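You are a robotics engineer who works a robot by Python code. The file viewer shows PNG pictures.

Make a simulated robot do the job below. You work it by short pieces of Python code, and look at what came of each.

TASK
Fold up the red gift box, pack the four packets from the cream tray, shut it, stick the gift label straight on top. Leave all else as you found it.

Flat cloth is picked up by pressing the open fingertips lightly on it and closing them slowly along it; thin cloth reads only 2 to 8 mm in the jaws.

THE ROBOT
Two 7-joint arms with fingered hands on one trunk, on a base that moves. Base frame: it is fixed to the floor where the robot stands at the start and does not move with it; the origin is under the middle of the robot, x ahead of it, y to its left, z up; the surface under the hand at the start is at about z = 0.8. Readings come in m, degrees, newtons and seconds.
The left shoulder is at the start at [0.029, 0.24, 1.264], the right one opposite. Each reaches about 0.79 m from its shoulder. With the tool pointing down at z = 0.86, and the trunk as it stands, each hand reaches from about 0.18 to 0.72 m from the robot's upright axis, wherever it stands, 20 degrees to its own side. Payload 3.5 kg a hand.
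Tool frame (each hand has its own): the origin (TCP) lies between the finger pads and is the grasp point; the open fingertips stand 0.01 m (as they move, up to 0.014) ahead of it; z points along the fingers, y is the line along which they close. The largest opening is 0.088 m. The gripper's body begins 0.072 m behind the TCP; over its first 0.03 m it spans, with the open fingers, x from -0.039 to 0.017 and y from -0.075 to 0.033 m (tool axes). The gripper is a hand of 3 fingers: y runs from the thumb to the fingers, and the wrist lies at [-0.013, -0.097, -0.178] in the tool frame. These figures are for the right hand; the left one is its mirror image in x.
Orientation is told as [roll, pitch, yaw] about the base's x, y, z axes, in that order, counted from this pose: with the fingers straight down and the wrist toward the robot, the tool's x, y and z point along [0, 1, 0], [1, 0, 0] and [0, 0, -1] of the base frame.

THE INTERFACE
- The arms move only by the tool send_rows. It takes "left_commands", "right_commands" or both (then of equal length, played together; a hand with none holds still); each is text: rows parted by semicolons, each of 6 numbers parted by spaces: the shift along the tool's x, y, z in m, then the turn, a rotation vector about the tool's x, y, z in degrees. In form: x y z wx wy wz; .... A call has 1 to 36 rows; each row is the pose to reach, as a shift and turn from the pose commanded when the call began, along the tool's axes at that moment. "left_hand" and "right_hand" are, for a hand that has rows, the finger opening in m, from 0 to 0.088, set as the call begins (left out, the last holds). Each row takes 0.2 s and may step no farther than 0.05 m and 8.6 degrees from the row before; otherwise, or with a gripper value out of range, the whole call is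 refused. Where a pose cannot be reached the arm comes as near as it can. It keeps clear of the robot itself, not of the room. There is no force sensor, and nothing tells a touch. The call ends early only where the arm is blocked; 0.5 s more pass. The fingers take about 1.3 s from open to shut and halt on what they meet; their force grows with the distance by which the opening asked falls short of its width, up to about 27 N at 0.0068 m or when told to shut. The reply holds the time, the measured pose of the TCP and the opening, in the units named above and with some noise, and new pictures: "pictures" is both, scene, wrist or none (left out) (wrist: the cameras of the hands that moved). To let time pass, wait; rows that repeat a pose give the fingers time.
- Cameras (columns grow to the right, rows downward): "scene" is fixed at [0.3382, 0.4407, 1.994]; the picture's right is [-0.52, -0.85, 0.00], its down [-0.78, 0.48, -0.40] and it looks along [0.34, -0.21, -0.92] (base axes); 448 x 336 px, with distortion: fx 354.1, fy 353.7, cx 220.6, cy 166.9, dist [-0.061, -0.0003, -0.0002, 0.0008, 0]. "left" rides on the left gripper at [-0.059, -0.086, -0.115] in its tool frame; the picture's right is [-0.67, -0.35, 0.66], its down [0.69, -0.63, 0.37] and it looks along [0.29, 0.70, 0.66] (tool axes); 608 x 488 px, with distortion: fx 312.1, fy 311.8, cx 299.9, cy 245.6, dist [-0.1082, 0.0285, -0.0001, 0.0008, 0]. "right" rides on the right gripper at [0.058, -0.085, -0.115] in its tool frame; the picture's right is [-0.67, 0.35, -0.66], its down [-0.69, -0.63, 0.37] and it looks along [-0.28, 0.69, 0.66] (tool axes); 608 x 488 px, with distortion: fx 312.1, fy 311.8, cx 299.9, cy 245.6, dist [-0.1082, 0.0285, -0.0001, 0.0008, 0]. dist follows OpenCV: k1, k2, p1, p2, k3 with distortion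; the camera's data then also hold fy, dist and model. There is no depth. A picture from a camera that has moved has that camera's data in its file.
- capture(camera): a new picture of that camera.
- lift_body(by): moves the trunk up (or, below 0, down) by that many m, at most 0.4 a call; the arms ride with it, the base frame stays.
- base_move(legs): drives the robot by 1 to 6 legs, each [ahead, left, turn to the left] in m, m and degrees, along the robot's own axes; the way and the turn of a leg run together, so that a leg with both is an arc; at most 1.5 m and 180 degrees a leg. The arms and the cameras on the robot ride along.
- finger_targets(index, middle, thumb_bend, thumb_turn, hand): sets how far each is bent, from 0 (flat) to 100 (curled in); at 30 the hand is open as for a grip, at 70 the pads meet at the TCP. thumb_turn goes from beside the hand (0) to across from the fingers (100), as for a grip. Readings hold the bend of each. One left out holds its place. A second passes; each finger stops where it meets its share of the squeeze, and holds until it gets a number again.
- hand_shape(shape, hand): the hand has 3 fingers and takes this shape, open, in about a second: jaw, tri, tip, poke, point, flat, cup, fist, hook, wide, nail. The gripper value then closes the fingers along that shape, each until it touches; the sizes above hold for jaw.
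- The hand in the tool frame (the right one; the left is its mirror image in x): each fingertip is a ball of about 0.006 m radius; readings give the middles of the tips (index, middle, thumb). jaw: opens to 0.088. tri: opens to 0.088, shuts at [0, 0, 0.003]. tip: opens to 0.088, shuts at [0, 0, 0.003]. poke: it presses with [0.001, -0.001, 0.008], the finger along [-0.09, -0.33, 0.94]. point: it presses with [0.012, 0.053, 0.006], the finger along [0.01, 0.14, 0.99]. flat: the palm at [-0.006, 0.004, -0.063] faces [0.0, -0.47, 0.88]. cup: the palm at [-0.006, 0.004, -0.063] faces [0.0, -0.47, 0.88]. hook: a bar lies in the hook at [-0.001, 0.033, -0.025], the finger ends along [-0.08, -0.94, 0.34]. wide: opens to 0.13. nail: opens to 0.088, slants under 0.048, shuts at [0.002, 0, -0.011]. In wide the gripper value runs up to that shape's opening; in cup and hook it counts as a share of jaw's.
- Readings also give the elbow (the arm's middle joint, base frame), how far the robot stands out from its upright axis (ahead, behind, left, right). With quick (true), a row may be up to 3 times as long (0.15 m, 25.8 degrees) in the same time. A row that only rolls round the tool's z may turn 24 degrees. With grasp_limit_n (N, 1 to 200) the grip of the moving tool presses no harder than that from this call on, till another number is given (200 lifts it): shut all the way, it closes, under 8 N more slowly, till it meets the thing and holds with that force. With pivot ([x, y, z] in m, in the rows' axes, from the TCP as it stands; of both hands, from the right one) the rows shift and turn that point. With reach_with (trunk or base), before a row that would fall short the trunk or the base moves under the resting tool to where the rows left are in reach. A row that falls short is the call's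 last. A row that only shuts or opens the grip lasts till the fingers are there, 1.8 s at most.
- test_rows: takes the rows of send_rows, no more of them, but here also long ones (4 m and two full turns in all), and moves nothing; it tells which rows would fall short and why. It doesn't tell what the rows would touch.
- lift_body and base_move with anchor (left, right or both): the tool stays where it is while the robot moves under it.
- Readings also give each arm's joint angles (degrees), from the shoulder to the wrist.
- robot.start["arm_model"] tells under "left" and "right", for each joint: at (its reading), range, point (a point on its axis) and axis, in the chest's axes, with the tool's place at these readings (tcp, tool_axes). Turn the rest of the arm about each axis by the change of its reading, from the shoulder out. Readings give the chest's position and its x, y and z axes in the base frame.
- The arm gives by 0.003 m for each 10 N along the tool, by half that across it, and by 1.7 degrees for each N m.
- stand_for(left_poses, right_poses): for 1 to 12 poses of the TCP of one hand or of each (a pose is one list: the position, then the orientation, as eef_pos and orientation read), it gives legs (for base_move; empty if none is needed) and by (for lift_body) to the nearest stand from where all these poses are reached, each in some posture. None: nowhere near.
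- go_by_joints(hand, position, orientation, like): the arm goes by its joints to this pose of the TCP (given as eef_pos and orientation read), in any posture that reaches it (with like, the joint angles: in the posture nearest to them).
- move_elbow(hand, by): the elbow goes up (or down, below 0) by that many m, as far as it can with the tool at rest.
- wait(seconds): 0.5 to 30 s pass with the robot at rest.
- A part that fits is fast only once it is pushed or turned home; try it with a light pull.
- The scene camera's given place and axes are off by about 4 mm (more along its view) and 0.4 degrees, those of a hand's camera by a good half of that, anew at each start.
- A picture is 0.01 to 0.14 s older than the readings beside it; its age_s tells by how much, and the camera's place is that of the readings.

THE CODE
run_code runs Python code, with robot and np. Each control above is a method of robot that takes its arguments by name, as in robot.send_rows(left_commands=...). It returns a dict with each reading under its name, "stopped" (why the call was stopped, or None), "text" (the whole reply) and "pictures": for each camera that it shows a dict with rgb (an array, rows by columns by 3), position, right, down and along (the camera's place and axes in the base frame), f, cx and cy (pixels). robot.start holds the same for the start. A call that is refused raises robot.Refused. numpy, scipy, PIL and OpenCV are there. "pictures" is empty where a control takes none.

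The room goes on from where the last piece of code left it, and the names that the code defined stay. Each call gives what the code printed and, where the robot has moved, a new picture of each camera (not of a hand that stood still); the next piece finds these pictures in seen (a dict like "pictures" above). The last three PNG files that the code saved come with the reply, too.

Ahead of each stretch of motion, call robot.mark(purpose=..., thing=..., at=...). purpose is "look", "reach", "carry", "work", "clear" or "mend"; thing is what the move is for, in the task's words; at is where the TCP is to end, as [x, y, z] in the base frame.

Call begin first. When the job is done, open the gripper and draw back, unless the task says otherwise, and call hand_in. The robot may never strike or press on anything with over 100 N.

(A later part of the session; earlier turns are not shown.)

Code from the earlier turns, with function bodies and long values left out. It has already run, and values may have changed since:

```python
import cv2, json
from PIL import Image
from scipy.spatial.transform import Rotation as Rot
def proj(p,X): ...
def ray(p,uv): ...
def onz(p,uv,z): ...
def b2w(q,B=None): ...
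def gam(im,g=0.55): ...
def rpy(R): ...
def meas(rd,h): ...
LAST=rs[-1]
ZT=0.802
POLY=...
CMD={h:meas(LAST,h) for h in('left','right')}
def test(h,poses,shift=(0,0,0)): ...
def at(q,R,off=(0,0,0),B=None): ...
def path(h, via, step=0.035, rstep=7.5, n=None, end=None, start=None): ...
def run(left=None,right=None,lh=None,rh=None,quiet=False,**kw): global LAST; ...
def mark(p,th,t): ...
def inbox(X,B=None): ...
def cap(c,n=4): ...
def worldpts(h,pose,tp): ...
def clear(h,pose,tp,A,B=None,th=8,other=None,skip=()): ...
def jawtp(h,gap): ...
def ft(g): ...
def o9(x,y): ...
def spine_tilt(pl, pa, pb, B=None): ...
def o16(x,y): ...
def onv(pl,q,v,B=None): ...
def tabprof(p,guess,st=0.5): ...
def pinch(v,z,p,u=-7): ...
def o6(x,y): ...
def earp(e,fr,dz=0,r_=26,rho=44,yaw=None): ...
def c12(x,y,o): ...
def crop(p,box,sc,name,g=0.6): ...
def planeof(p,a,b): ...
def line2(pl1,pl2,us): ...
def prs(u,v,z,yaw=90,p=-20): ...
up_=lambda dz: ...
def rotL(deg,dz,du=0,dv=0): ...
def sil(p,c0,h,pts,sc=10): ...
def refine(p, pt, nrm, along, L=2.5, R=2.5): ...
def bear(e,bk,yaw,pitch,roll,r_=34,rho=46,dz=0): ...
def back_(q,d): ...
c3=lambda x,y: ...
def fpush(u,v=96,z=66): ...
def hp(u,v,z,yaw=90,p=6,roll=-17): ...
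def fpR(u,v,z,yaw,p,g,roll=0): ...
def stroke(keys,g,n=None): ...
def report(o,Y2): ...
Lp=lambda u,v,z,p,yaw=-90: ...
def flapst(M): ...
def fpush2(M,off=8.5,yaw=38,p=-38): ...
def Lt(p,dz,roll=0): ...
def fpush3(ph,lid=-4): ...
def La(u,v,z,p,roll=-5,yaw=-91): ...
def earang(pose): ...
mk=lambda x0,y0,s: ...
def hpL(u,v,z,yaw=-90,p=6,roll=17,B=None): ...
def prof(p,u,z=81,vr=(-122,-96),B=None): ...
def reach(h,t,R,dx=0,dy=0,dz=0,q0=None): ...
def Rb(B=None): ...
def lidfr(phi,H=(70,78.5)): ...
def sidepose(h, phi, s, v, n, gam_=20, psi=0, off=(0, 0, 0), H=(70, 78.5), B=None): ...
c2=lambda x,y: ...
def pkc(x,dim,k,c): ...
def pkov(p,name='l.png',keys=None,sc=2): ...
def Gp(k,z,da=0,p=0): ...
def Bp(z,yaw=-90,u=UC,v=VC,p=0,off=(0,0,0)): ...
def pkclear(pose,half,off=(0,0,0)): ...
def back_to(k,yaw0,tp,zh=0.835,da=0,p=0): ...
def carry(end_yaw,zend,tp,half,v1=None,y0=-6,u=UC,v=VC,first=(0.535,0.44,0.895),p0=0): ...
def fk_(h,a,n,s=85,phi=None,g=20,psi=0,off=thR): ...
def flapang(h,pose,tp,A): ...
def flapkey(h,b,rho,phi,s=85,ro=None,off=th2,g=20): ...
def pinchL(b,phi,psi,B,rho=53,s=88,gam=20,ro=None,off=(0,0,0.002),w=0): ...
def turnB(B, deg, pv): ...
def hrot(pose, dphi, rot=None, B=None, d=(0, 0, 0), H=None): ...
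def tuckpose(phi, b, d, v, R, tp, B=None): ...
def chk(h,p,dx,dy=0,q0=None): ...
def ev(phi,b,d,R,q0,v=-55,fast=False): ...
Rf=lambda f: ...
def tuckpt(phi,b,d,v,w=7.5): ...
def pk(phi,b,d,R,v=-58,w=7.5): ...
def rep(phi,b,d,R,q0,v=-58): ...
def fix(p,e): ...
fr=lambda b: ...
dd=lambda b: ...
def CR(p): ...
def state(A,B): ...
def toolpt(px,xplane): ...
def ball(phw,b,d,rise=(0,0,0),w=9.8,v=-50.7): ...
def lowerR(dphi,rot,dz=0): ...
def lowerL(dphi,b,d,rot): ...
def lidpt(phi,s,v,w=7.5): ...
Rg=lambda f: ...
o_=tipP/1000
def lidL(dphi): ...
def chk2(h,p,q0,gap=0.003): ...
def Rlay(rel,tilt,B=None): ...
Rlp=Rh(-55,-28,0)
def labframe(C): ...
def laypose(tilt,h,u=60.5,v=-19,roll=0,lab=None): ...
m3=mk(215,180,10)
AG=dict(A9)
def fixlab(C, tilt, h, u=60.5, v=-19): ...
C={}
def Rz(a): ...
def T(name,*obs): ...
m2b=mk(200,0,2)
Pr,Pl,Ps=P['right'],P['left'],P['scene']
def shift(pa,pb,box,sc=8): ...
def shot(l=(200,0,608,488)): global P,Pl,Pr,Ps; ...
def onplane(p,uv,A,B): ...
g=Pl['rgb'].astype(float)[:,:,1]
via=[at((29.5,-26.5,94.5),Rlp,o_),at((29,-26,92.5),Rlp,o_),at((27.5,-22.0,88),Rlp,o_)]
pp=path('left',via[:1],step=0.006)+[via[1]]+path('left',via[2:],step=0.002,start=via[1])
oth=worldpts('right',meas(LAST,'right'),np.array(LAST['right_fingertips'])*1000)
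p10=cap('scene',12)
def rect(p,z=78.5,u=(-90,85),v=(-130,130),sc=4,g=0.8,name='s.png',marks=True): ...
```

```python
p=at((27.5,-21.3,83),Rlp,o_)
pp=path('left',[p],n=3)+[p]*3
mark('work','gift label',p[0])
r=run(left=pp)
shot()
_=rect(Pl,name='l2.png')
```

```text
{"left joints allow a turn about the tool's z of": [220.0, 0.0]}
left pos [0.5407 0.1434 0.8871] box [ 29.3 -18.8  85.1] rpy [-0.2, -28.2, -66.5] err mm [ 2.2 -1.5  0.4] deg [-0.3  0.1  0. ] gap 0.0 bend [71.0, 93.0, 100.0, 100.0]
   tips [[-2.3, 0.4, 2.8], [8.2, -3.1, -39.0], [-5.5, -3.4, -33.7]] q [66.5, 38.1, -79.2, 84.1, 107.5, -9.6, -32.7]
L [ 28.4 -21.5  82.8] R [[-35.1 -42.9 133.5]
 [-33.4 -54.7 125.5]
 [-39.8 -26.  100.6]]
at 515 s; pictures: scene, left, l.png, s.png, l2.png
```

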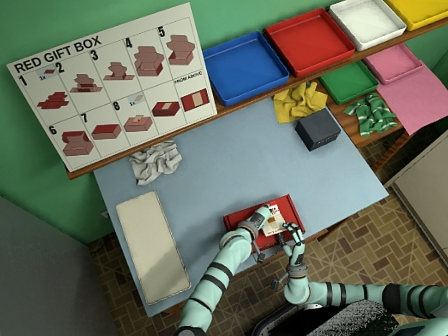

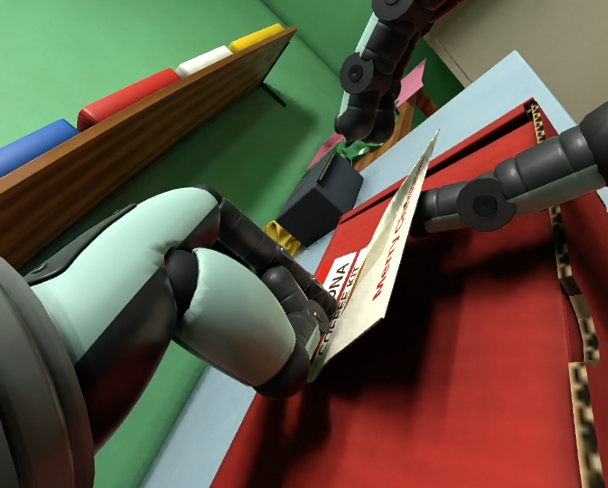

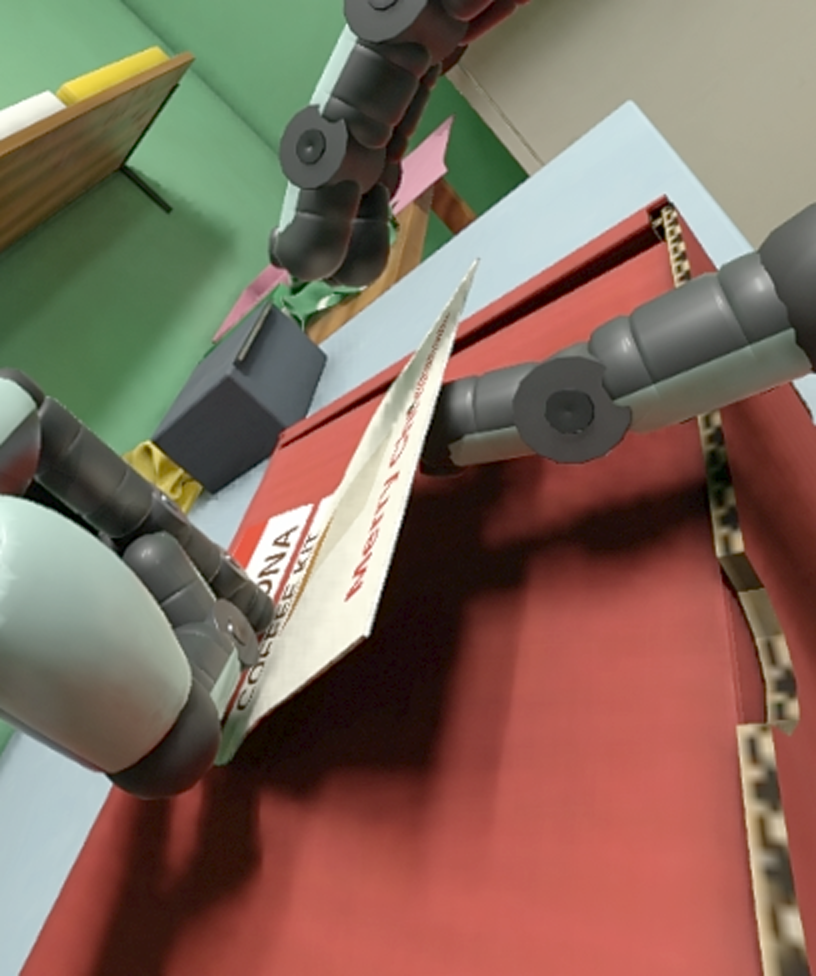

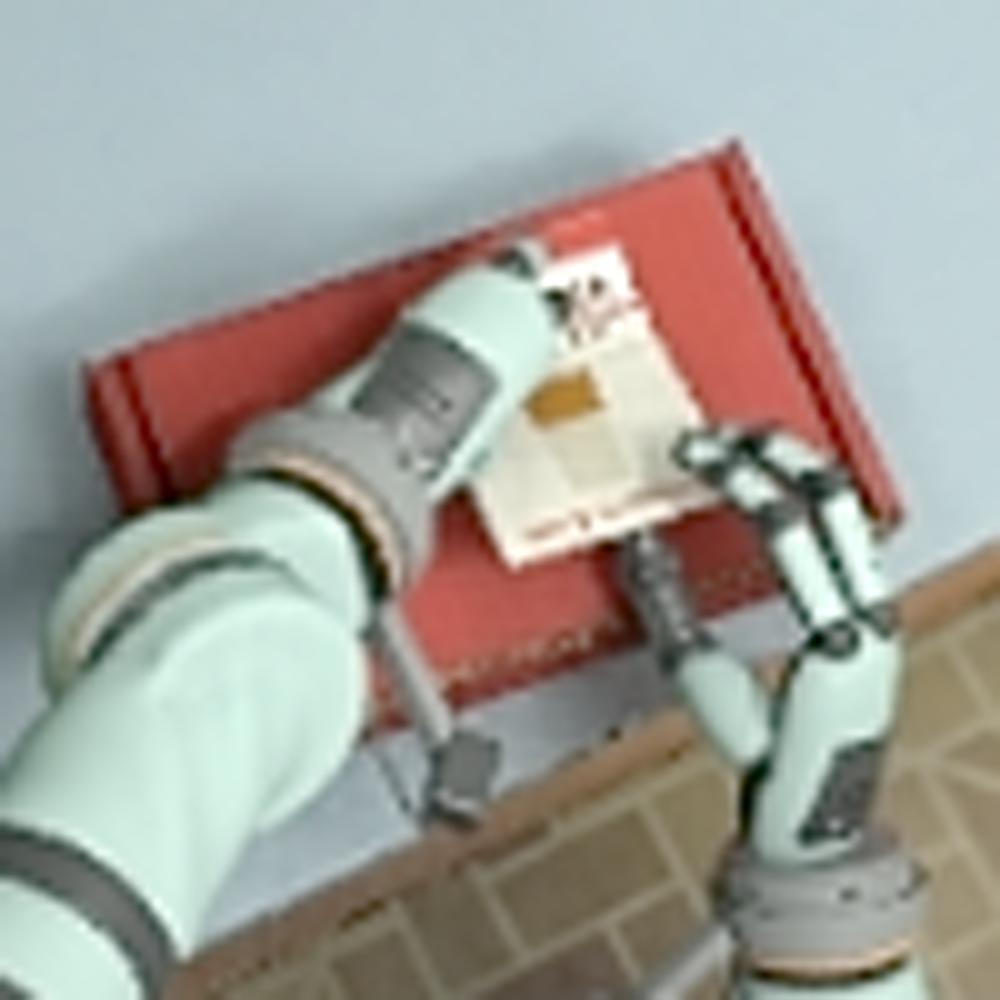

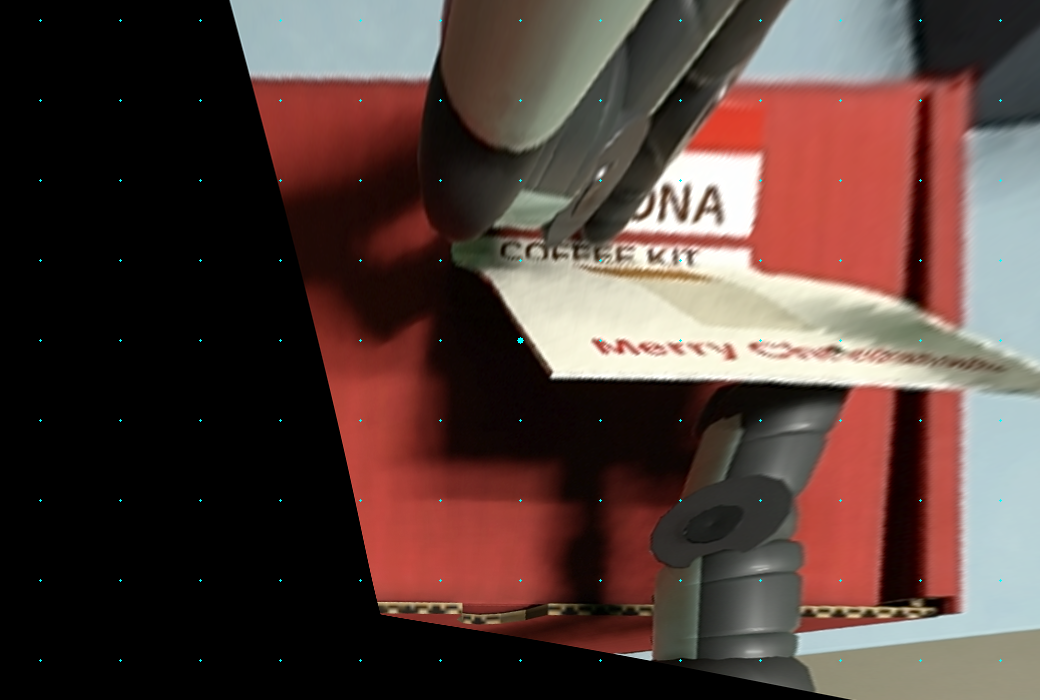

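```python
p=at((27.5,-21.3,80.5),Rlp,o_)
t0,Rr1=CMD['right']
pr_=(t0+Rb()@np.array([-0.007,0,0]),Rr1)
pl=path('left',[p],n=2)
pr=[CMD['right']]*2+path('right',[pr_],n=4)
print(test('right',pr))
mark('clear','gift label',pr_[0])
r=run(left=pl,right=pr)
shot()
_=rect(Pl,name='s.png')
```

```text
['every row is in reach']
{"left joints allow a turn about the tool's z of": [220.0, 0.0], "right joints allow a turn about the tool's z of": [0.0, -310.0]}
left pos [0.5411 0.1431 0.887 ] box [ 29.8 -19.   85. ] rpy [-0.2, -28.4, -66.3] err mm [ 2.6 -1.8  2.8] deg [-0.4  0.   0.2] gap 0.0 bend [71.0, 93.0, 100.0, 100.0]
   tips [[-2.3, 0.4, 2.8], [8.2, -3.1, -39.0], [-5.5, -3.4, -33.7]] q [65.8, 37.9, -78.2, 83.8, 107.9, -10.3, -33.5]
right pos [0.4631 0.1393 0.9182] box [-45.8 -38.8 116.2] rpy [85.2, -52.9, -87.5] err mm [ 1.2  0.2 -1.8] deg [ 0.1 -0.1 -0.5] gap 0.0226 bend [61.0, 60.0, 59.0, 100.0]
   tips [[5.4, 16.6, 3.2], [-8.9, 17.4, 3.1], [-1.6, -19.2, 3.1]] q [13.9, 0.4, -51.0, 80.3, -80.2, -99.2, 171.9]
L [ 28.9 -21.7  82.7] R [[-40.8 -43.6 132.5]
 [-39.1 -55.4 124.6]
 [-45.4 -28.2  99.8]]
at 517 s; pictures: scene, right, r.png, l.png, s.png
```

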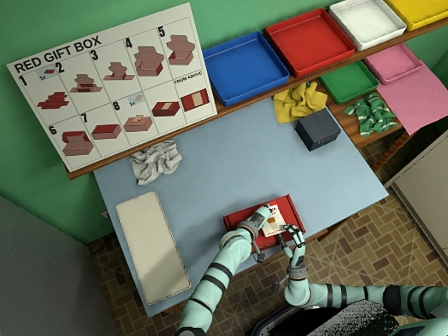

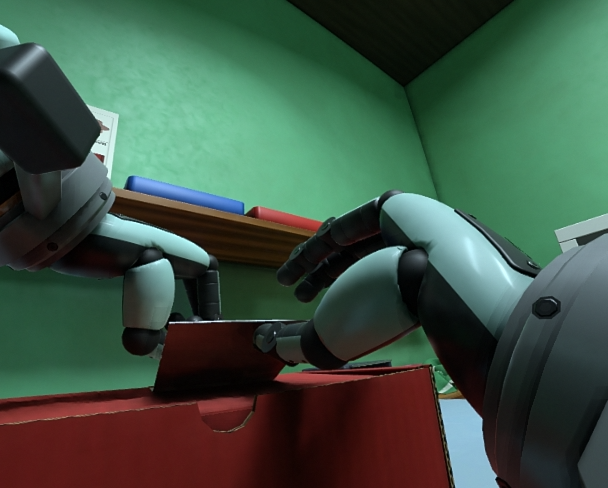

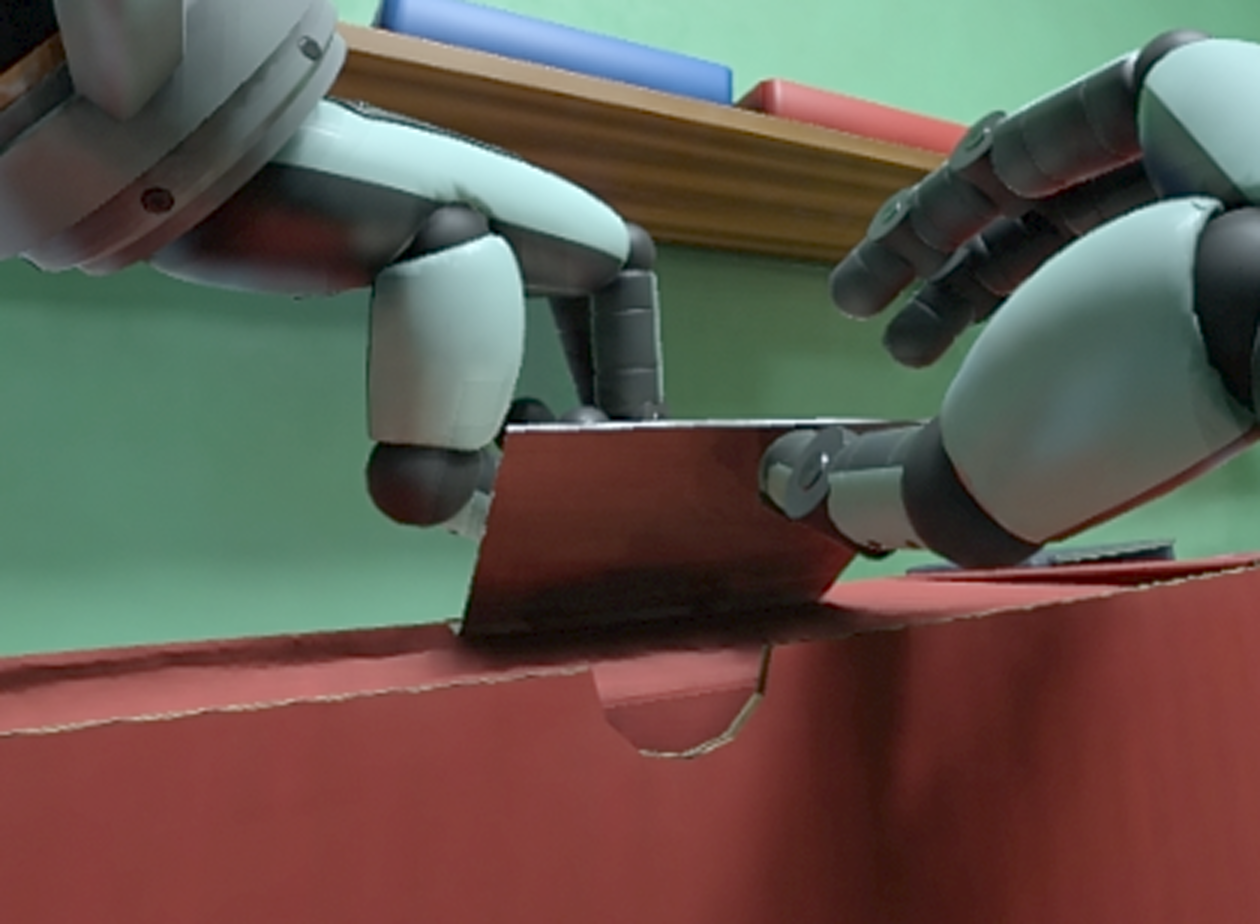

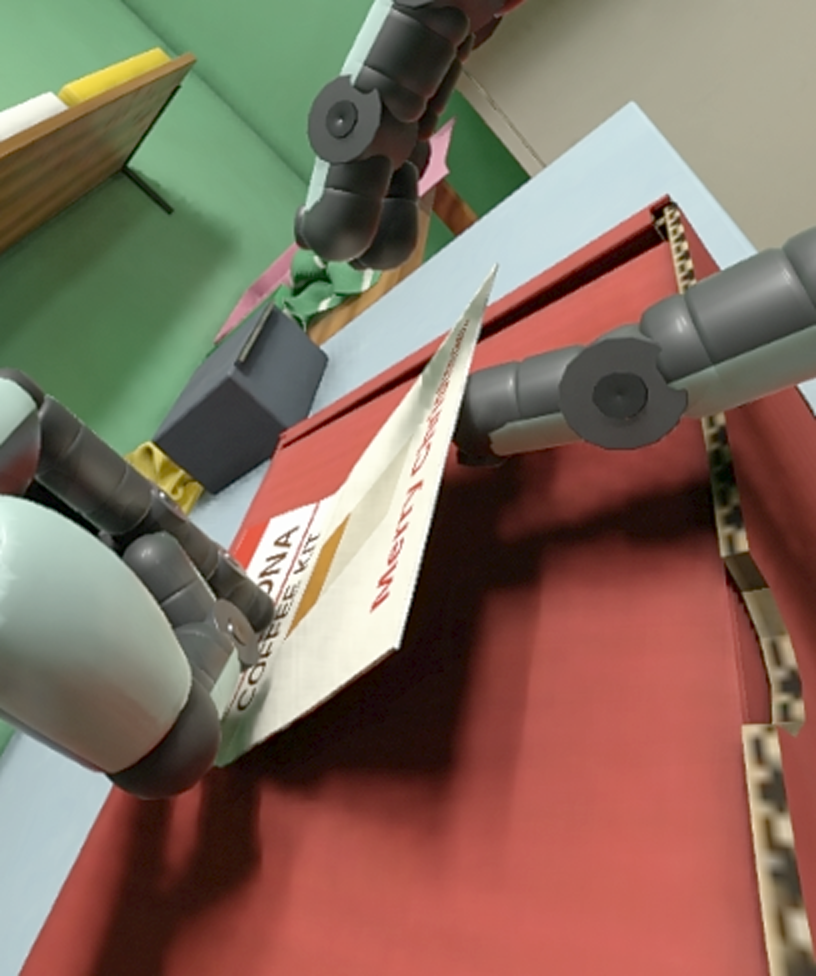

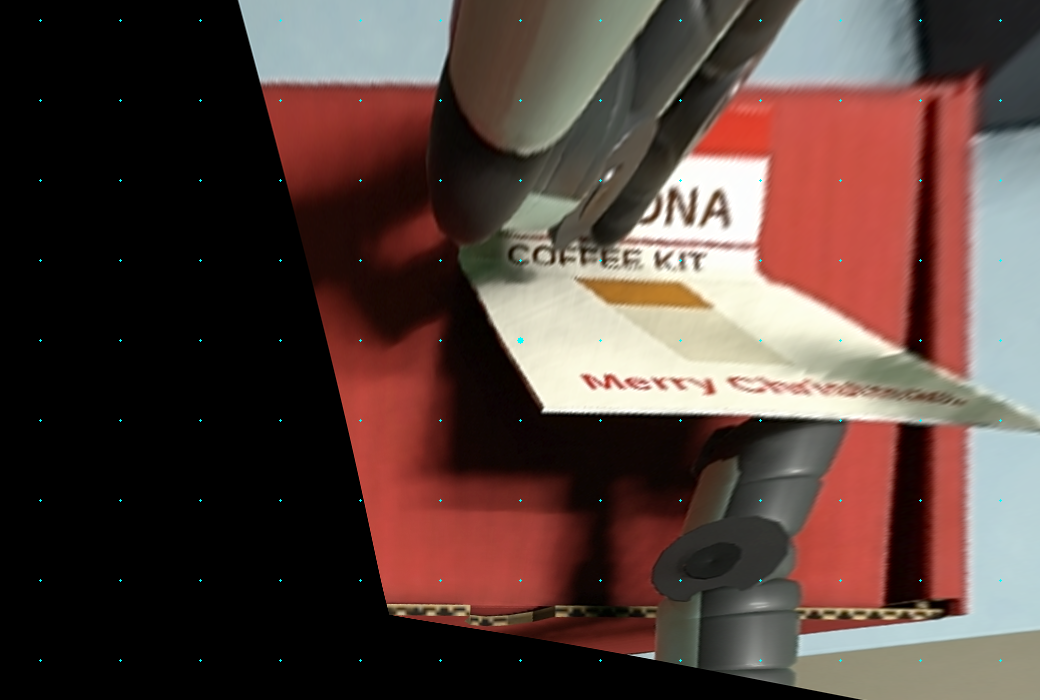

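```python
p=at((-72,-43,118),Rr1)
pr=path('right',[at((-58,-41,118),Rr1)],step=0.003)+path('right',[p],step=0.007,start=at((-58,-41,118),Rr1))
print(test('right',pr))
mark('clear','gift label',p[0])
r=run(right=pr)
shot()
_=rect(Pl,name='l.png')
```

```text
['every row is in reach']
{"right joints allow a turn about the tool's z of": [0.0, -240.0]}
right pos [0.438  0.1418 0.9188] box [-70.9 -41.5 116.8] rpy [85.2, -52.9, -87.2] err mm [ 1.4  1.3 -1.2] deg [ 0.1 -0.1 -0.2] gap 0.0218 bend [61.0, 60.0, 61.0, 100.0]
   tips [[5.4, 16.6, 3.2], [-8.9, 17.4, 3.1], [0.3, -17.4, 3.2]] q [10.4, 1.0, -53.2, 83.6, -81.5, -100.5, 171.3]
L [ 27.5 -19.3  82.2] R [[-65.8 -46.3 133.1]
 [-64.1 -58.1 125.2]
 [-70.4 -30.5 102.9]]
at 519 s; pictures: scene, right, r.png, s.png, l.png
```

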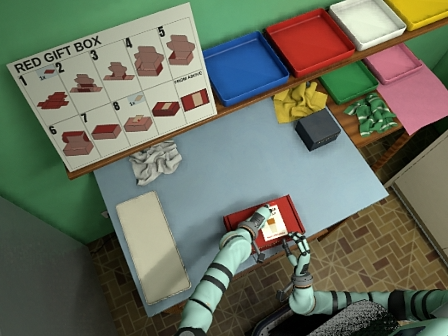

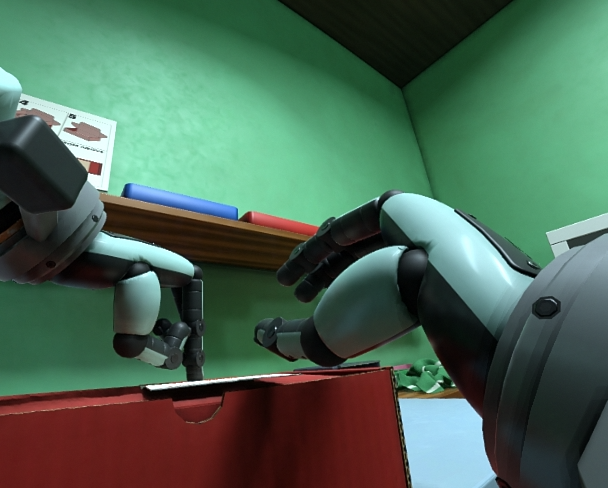

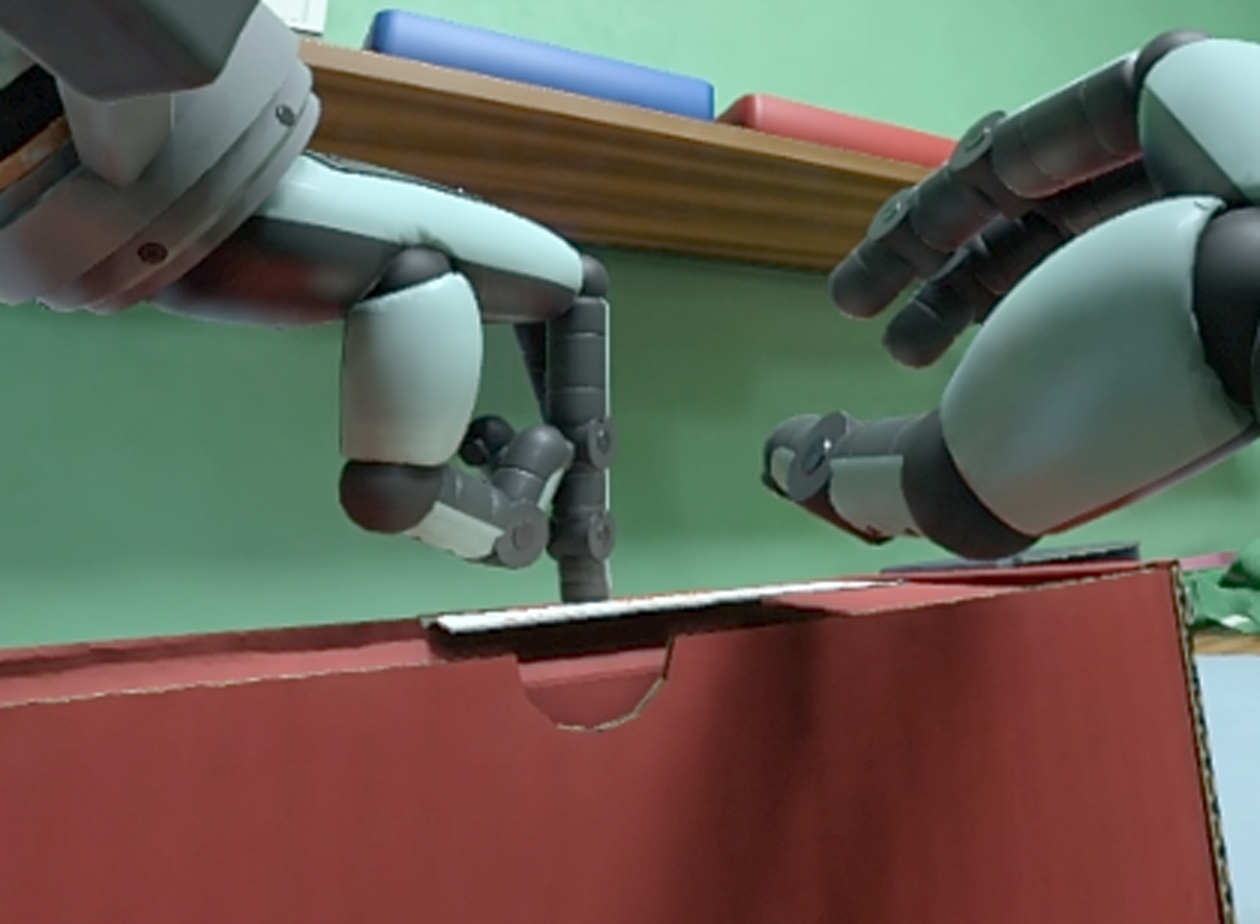

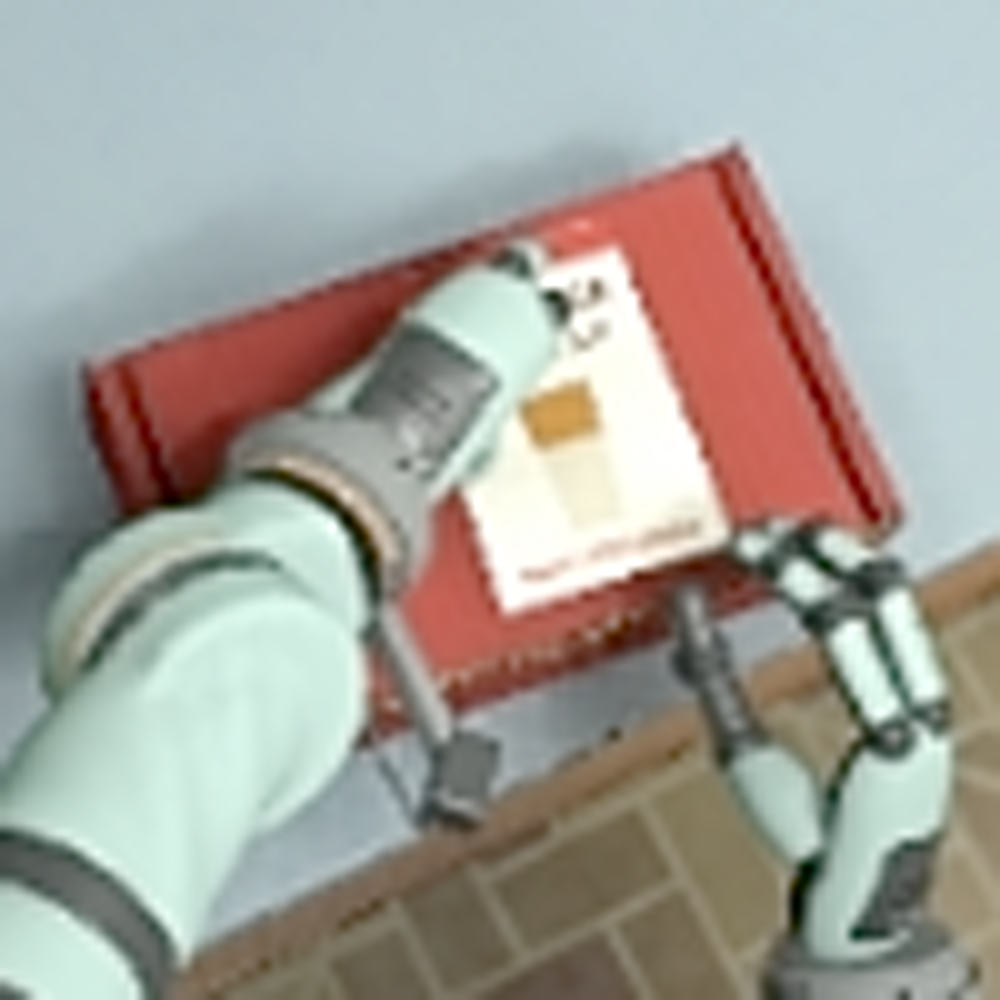

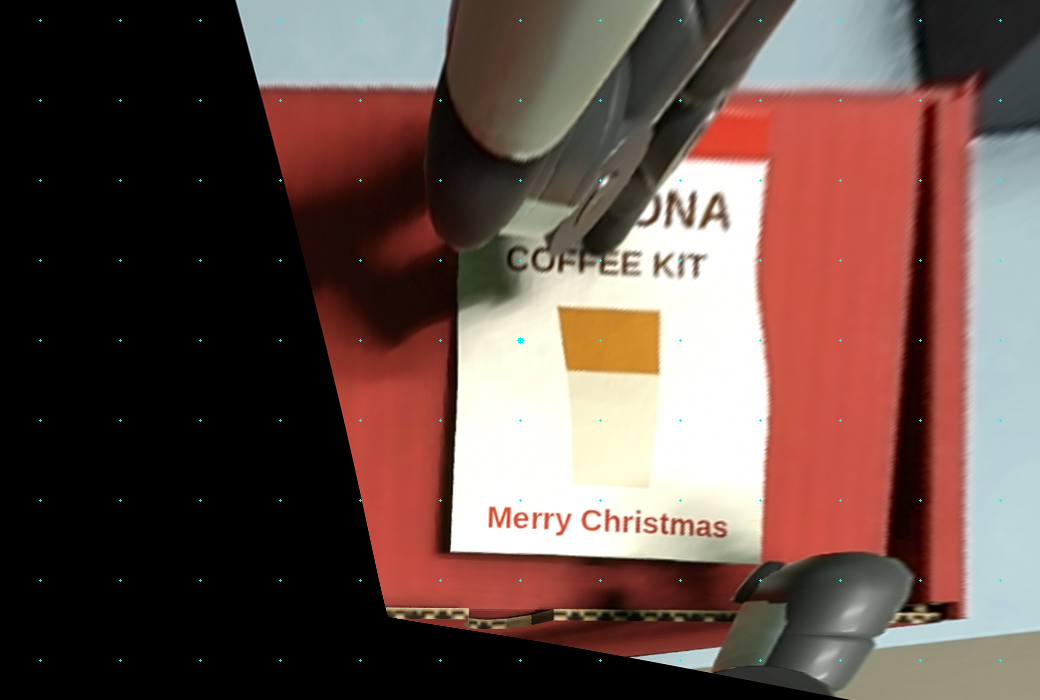

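```python
def zc(u): return 82.4-(28-u)*0.03
def hop(a,b,press=0.8,hold=2,lift=8):
    # from pressing at a=(u,v) to pressing at b
    a=np.array(a,float);b=np.array(b,float);za=zc(a[0]);zb=zc(b[0]);D=np.linalg.norm(b-a)
    n=max(int(np.ceil(D/25)),1)
    pts=[(*a,za+4.5),(*(a+(b-a)*0.08),za+lift)]+[(*(a+(b-a)*(0.08+0.88*(i+1)/n)),za+lift+(zb-za)*(i+1)/n) for i in range(n)]+[(*b,zb+4),(*b,zb+1.2),(*b,zb-press)]+[(*b,zb-press)]*hold
    return [at(q,Rlp,o_) for q in pts]
pp=hop((27.5,-21.3),(-4,-22.5))
oth=worldpts('right',meas(LAST,'right'),np.array(LAST['right_fingertips'])*1000)
print(test('left',pp),clear('left',pp[-1],np.array(LAST['left_fingertips'])*1000,AG,th=15,other=oth))
```

```text
['every row is in reach'] [(-4, 'index', 'lid', (219, -20, -5))]
at 519 s; pictures: scene
```

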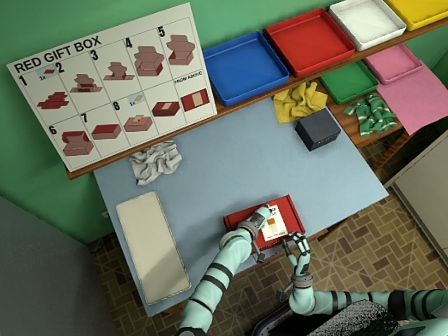

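```python
mark('work','gift label',pp[-1][0])
r=run(left=pp[:4])
Pa={c:cap(c) for c in ('left','right')}
r=run(left=pp[4:])
shot()
a=rect(Pa['left'],name=None,v=(-90,50));b=rect(Pl,name=None,v=(-90,50))
Image.fromarray(np.hstack([a,b])).save('l.png')
f=lambda p:cv2.resize(gam(p['rgb'],0.5)[350:410,130:320],None,fx=7,fy=7,interpolation=cv2.INTER_CUBIC)
Image.fromarray(np.vstack([f(Pa['right']),f(Pr)])).save('r.png')
```

```text
{"left joints allow a turn about the tool's z of": [0.0, -50.0]}
left pos [0.5118 0.1489 0.8949] box [ -0.1 -19.4  92.9] rpy [-0.2, -28.2, -66.4] err mm [ 3.1 -1.   1.8] deg [-0.3  0.1  0.1] gap 0.0 bend [71.0, 93.0, 100.0, 100.0]
   tips [[-1.9, -1.7, 1.8], [8.2, -3.1, -39.0], [-5.5, -3.4, -33.7]] q [81.5, 41.8, -102.2, 93.2, 107.4, 10.7, -28.5]
{"left joints allow a turn about the tool's z of": [0.0, -50.0]}
left pos [0.5094 0.1483 0.8859] box [ -2.3 -20.5  83.9] rpy [-0.2, -28.2, -66.4] err mm [ 1.9 -1.8  1.6] deg [-0.3  0.1  0.1] gap 0.0 bend [71.0, 93.0, 100.0, 100.0]
   tips [[-1.7, 1.0, 2.9], [8.2, -3.1, -39.0], [-5.5, -3.4, -33.7]] q [80.0, 41.2, -101.5, 92.4, 106.0, 10.6, -28.3]
L [ -2.4 -23.3  81.8] R [[-65.8 -47.3 132. ]
 [-64.1 -59.1 124.1]
 [-70.4 -31.5 101.8]]
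at 521 s; pictures: scene, left, s.png, l.png, r.png
```

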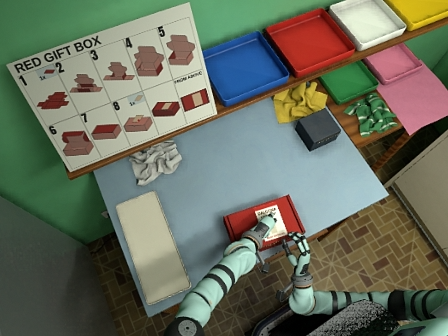

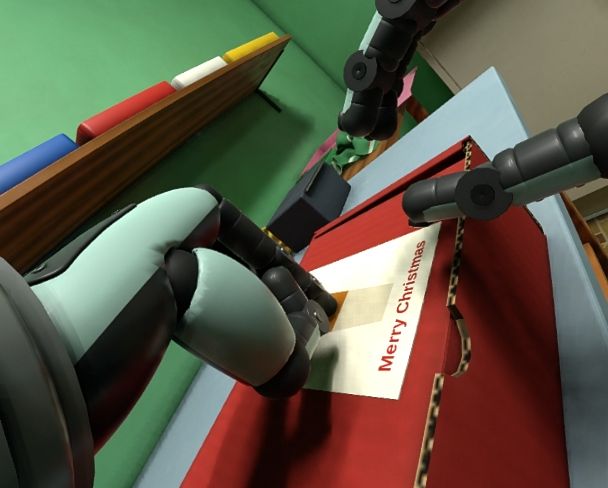

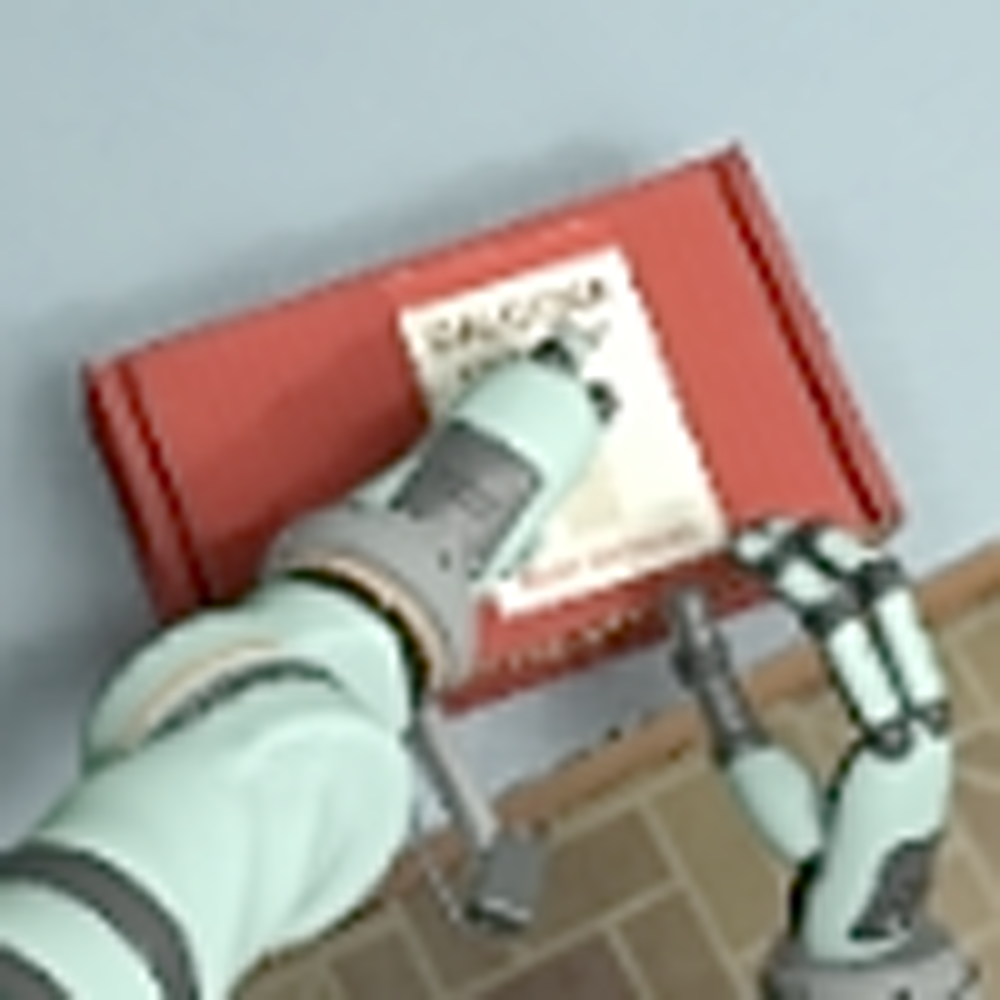

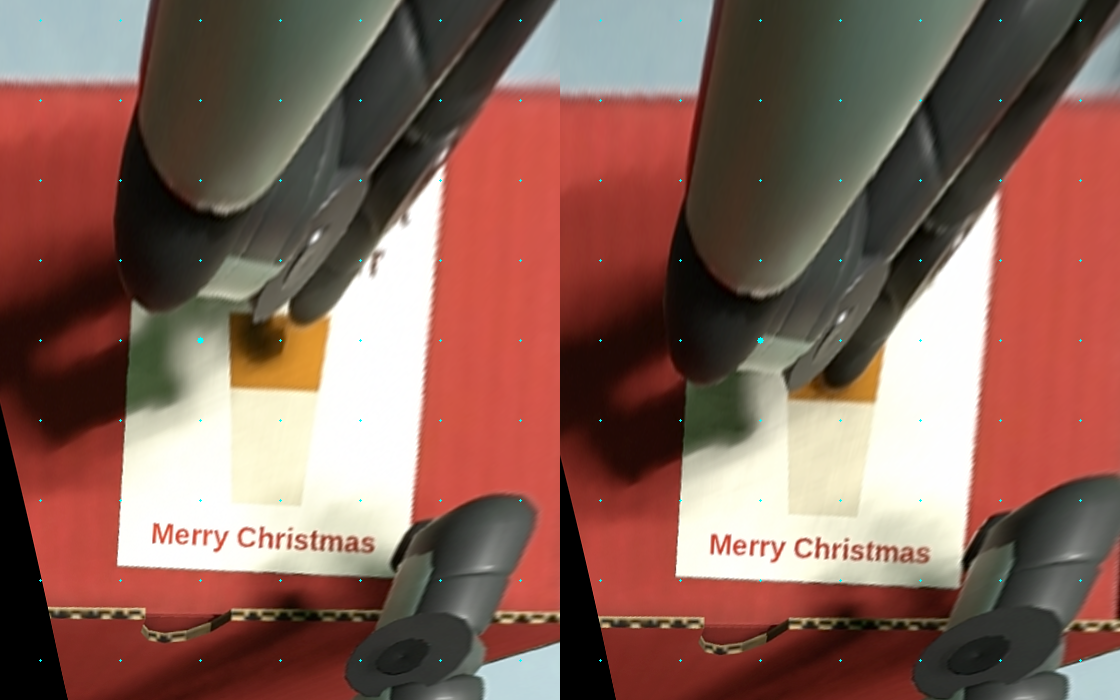

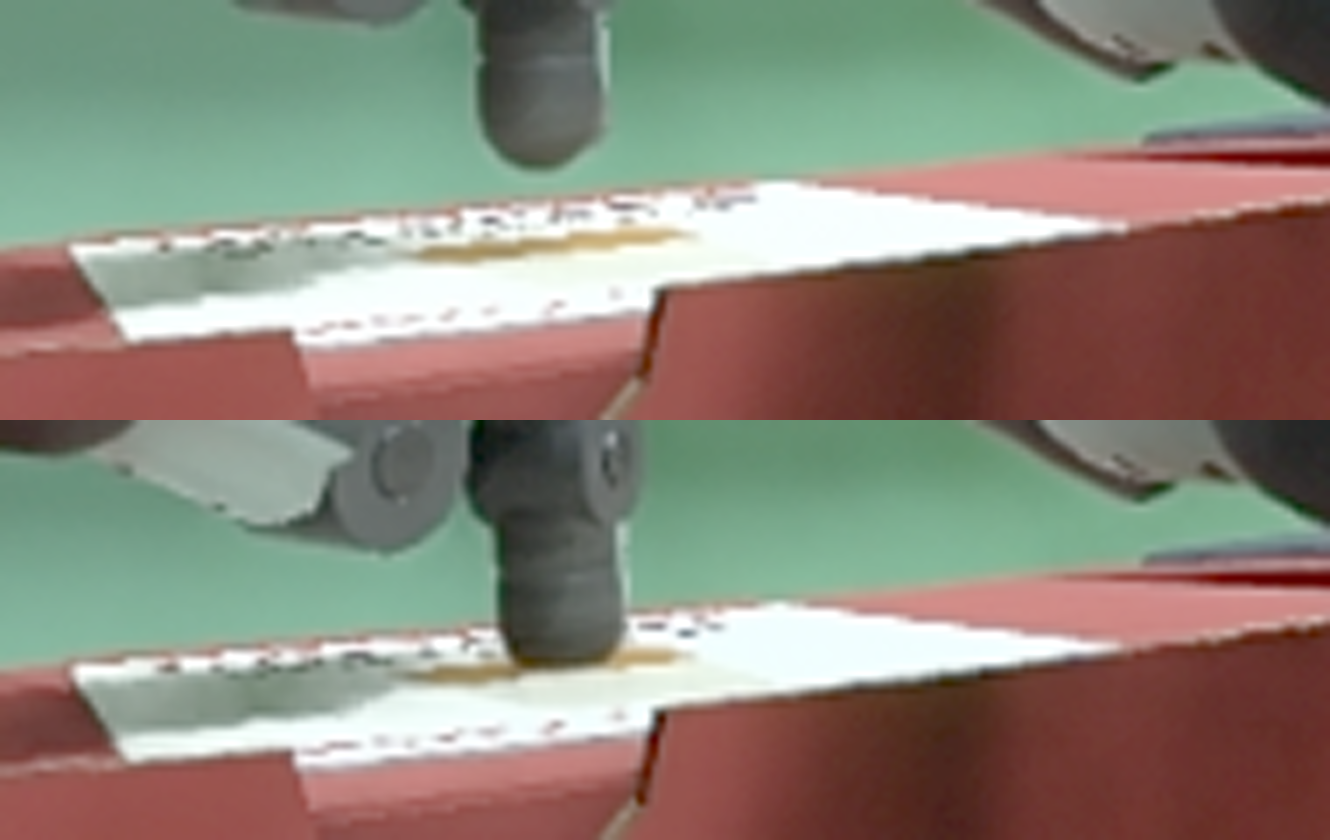

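```python
ca,sa=np.cos(np.radians(-1.8)),np.sin(np.radians(-1.8))
def lb(a,b): return (a*ca-b*sa-0.8, a*sa+b*ca-22.0)
D=[lb(*q) for q in [(-35,0),(-46,27),(-21,27),(8,27),(45,27),(50,0),(44,-27),(17,-27),(-13,-27),(-47,-27)]]
def hop(a,b,press=0.6,hold=1,lift=8):
    a=np.array(a,float);b=np.array(b,float);za=zc(a[0]);zb=zc(b[0])
    pts=[(*a,za+5),(*(a+(b-a)*0.45),(za+zb)/2+lift+1),(*(a+(b-a)*0.95),zb+lift-1),(*b,zb+3),(*b,zb-press)]+[(*b,zb-press)]*hold
    return [at(q,Rlp,o_) for q in pts]
prev=(-4,-22.5);H=[]
for d in D: H.append(hop(prev,d));prev=d
t0,Rr1=CMD['right']
Rr2=Rr1@Rot.from_euler('z',-45,degrees=True).as_matrix()
viaR=[at((-88,-62,135),Rr1),at((-105,-140,165),Rr1@Rot.from_euler('z',-20,degrees=True).as_matrix()),at((-115,-250,195),Rr2)]
pr=path('right',viaR,step=0.025)
print(len(pr),test('right',pr),viaR[-1][0],rpy(Rr2))
for i,p in enumerate(pr[:6]): print(clear('right',p,jawtp('right',min(0.022+0.014*(i+1),0.088)),AG,th=20)[:2])
print(test('left',sum(H[:6],[])))
print(test('left',[H[5][2]]+sum(H[6:],[])))
tpL=np.array(LAST['left_fingertips'])*1000
for h_ in H: print([c for c in clear('left',h_[-1],tpL,AG,th=10) if c[1]!='index'][:3])
```

```text
10 ['every row is in reach'] [ 0.352  -0.0532  0.997 ] [-69.6108 -81.3839  69.0203]
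[]
[]
[]
[]
[]
[]
['every row is in reach']
['every row is in reach']
[]
[]
[]
[]
[]
[]
[]
[]
[]
[]
at 521 s; pictures: scene
```

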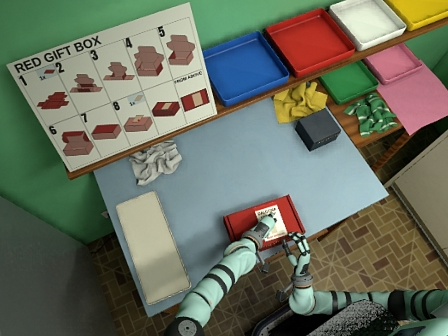

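```python
mark('work','gift label',H[1][-1][0])
r=run(left=H[0]+H[1],right=pr,rh=0.088)
shot()
_=rect(Pl,name='l.png')
```

```text
{"left joints allow a turn about the tool's z of": [0.0, -60.0], "right joints allow a turn about the tool's z of": [100.0, -70.0]}
left pos [0.4736 0.1848 0.8847] box [-44.9   7.9  82.7] rpy [-0.2, -28.2, -66.4] err mm [ 1.2 -2.3  1.4] deg [-0.3  0.1  0.1] gap 0.0 bend [71.0, 93.0, 100.0, 100.0]
   tips [[-2.3, 0.6, 2.1], [8.2, -3.1, -39.0], [-5.5, -3.4, -33.7]] q [81.9, 48.1, -108.3, 102.7, 107.5, 18.2, -34.6]
right pos [ 0.354  -0.0516  0.995 ] box [-113.4 -248.   193. ] rpy [-70.9, -81.6, 70.1] err mm [ 2.   1.6 -2. ] deg [ 0.1 -0.3 -0.2] gap 0.0818 bend [31.0, 30.0, 34.0, 97.0]
   tips [[5.3, 48.3, 2.8], [-9.3, 49.8, 3.0], [-0.4, -50.0, 1.1]] q [-2.4, 58.8, -54.5, 128.0, -83.0, -89.2, 139.3]
L [-45.9   5.3  81.1] R [[-110.7 -235.3  239.9]
 [-107.6 -249.3  243.4]
 [-113.2 -255.4  143.5]]
at 526 s; pictures: scene, right, left, r.png, s.png, l.png
```

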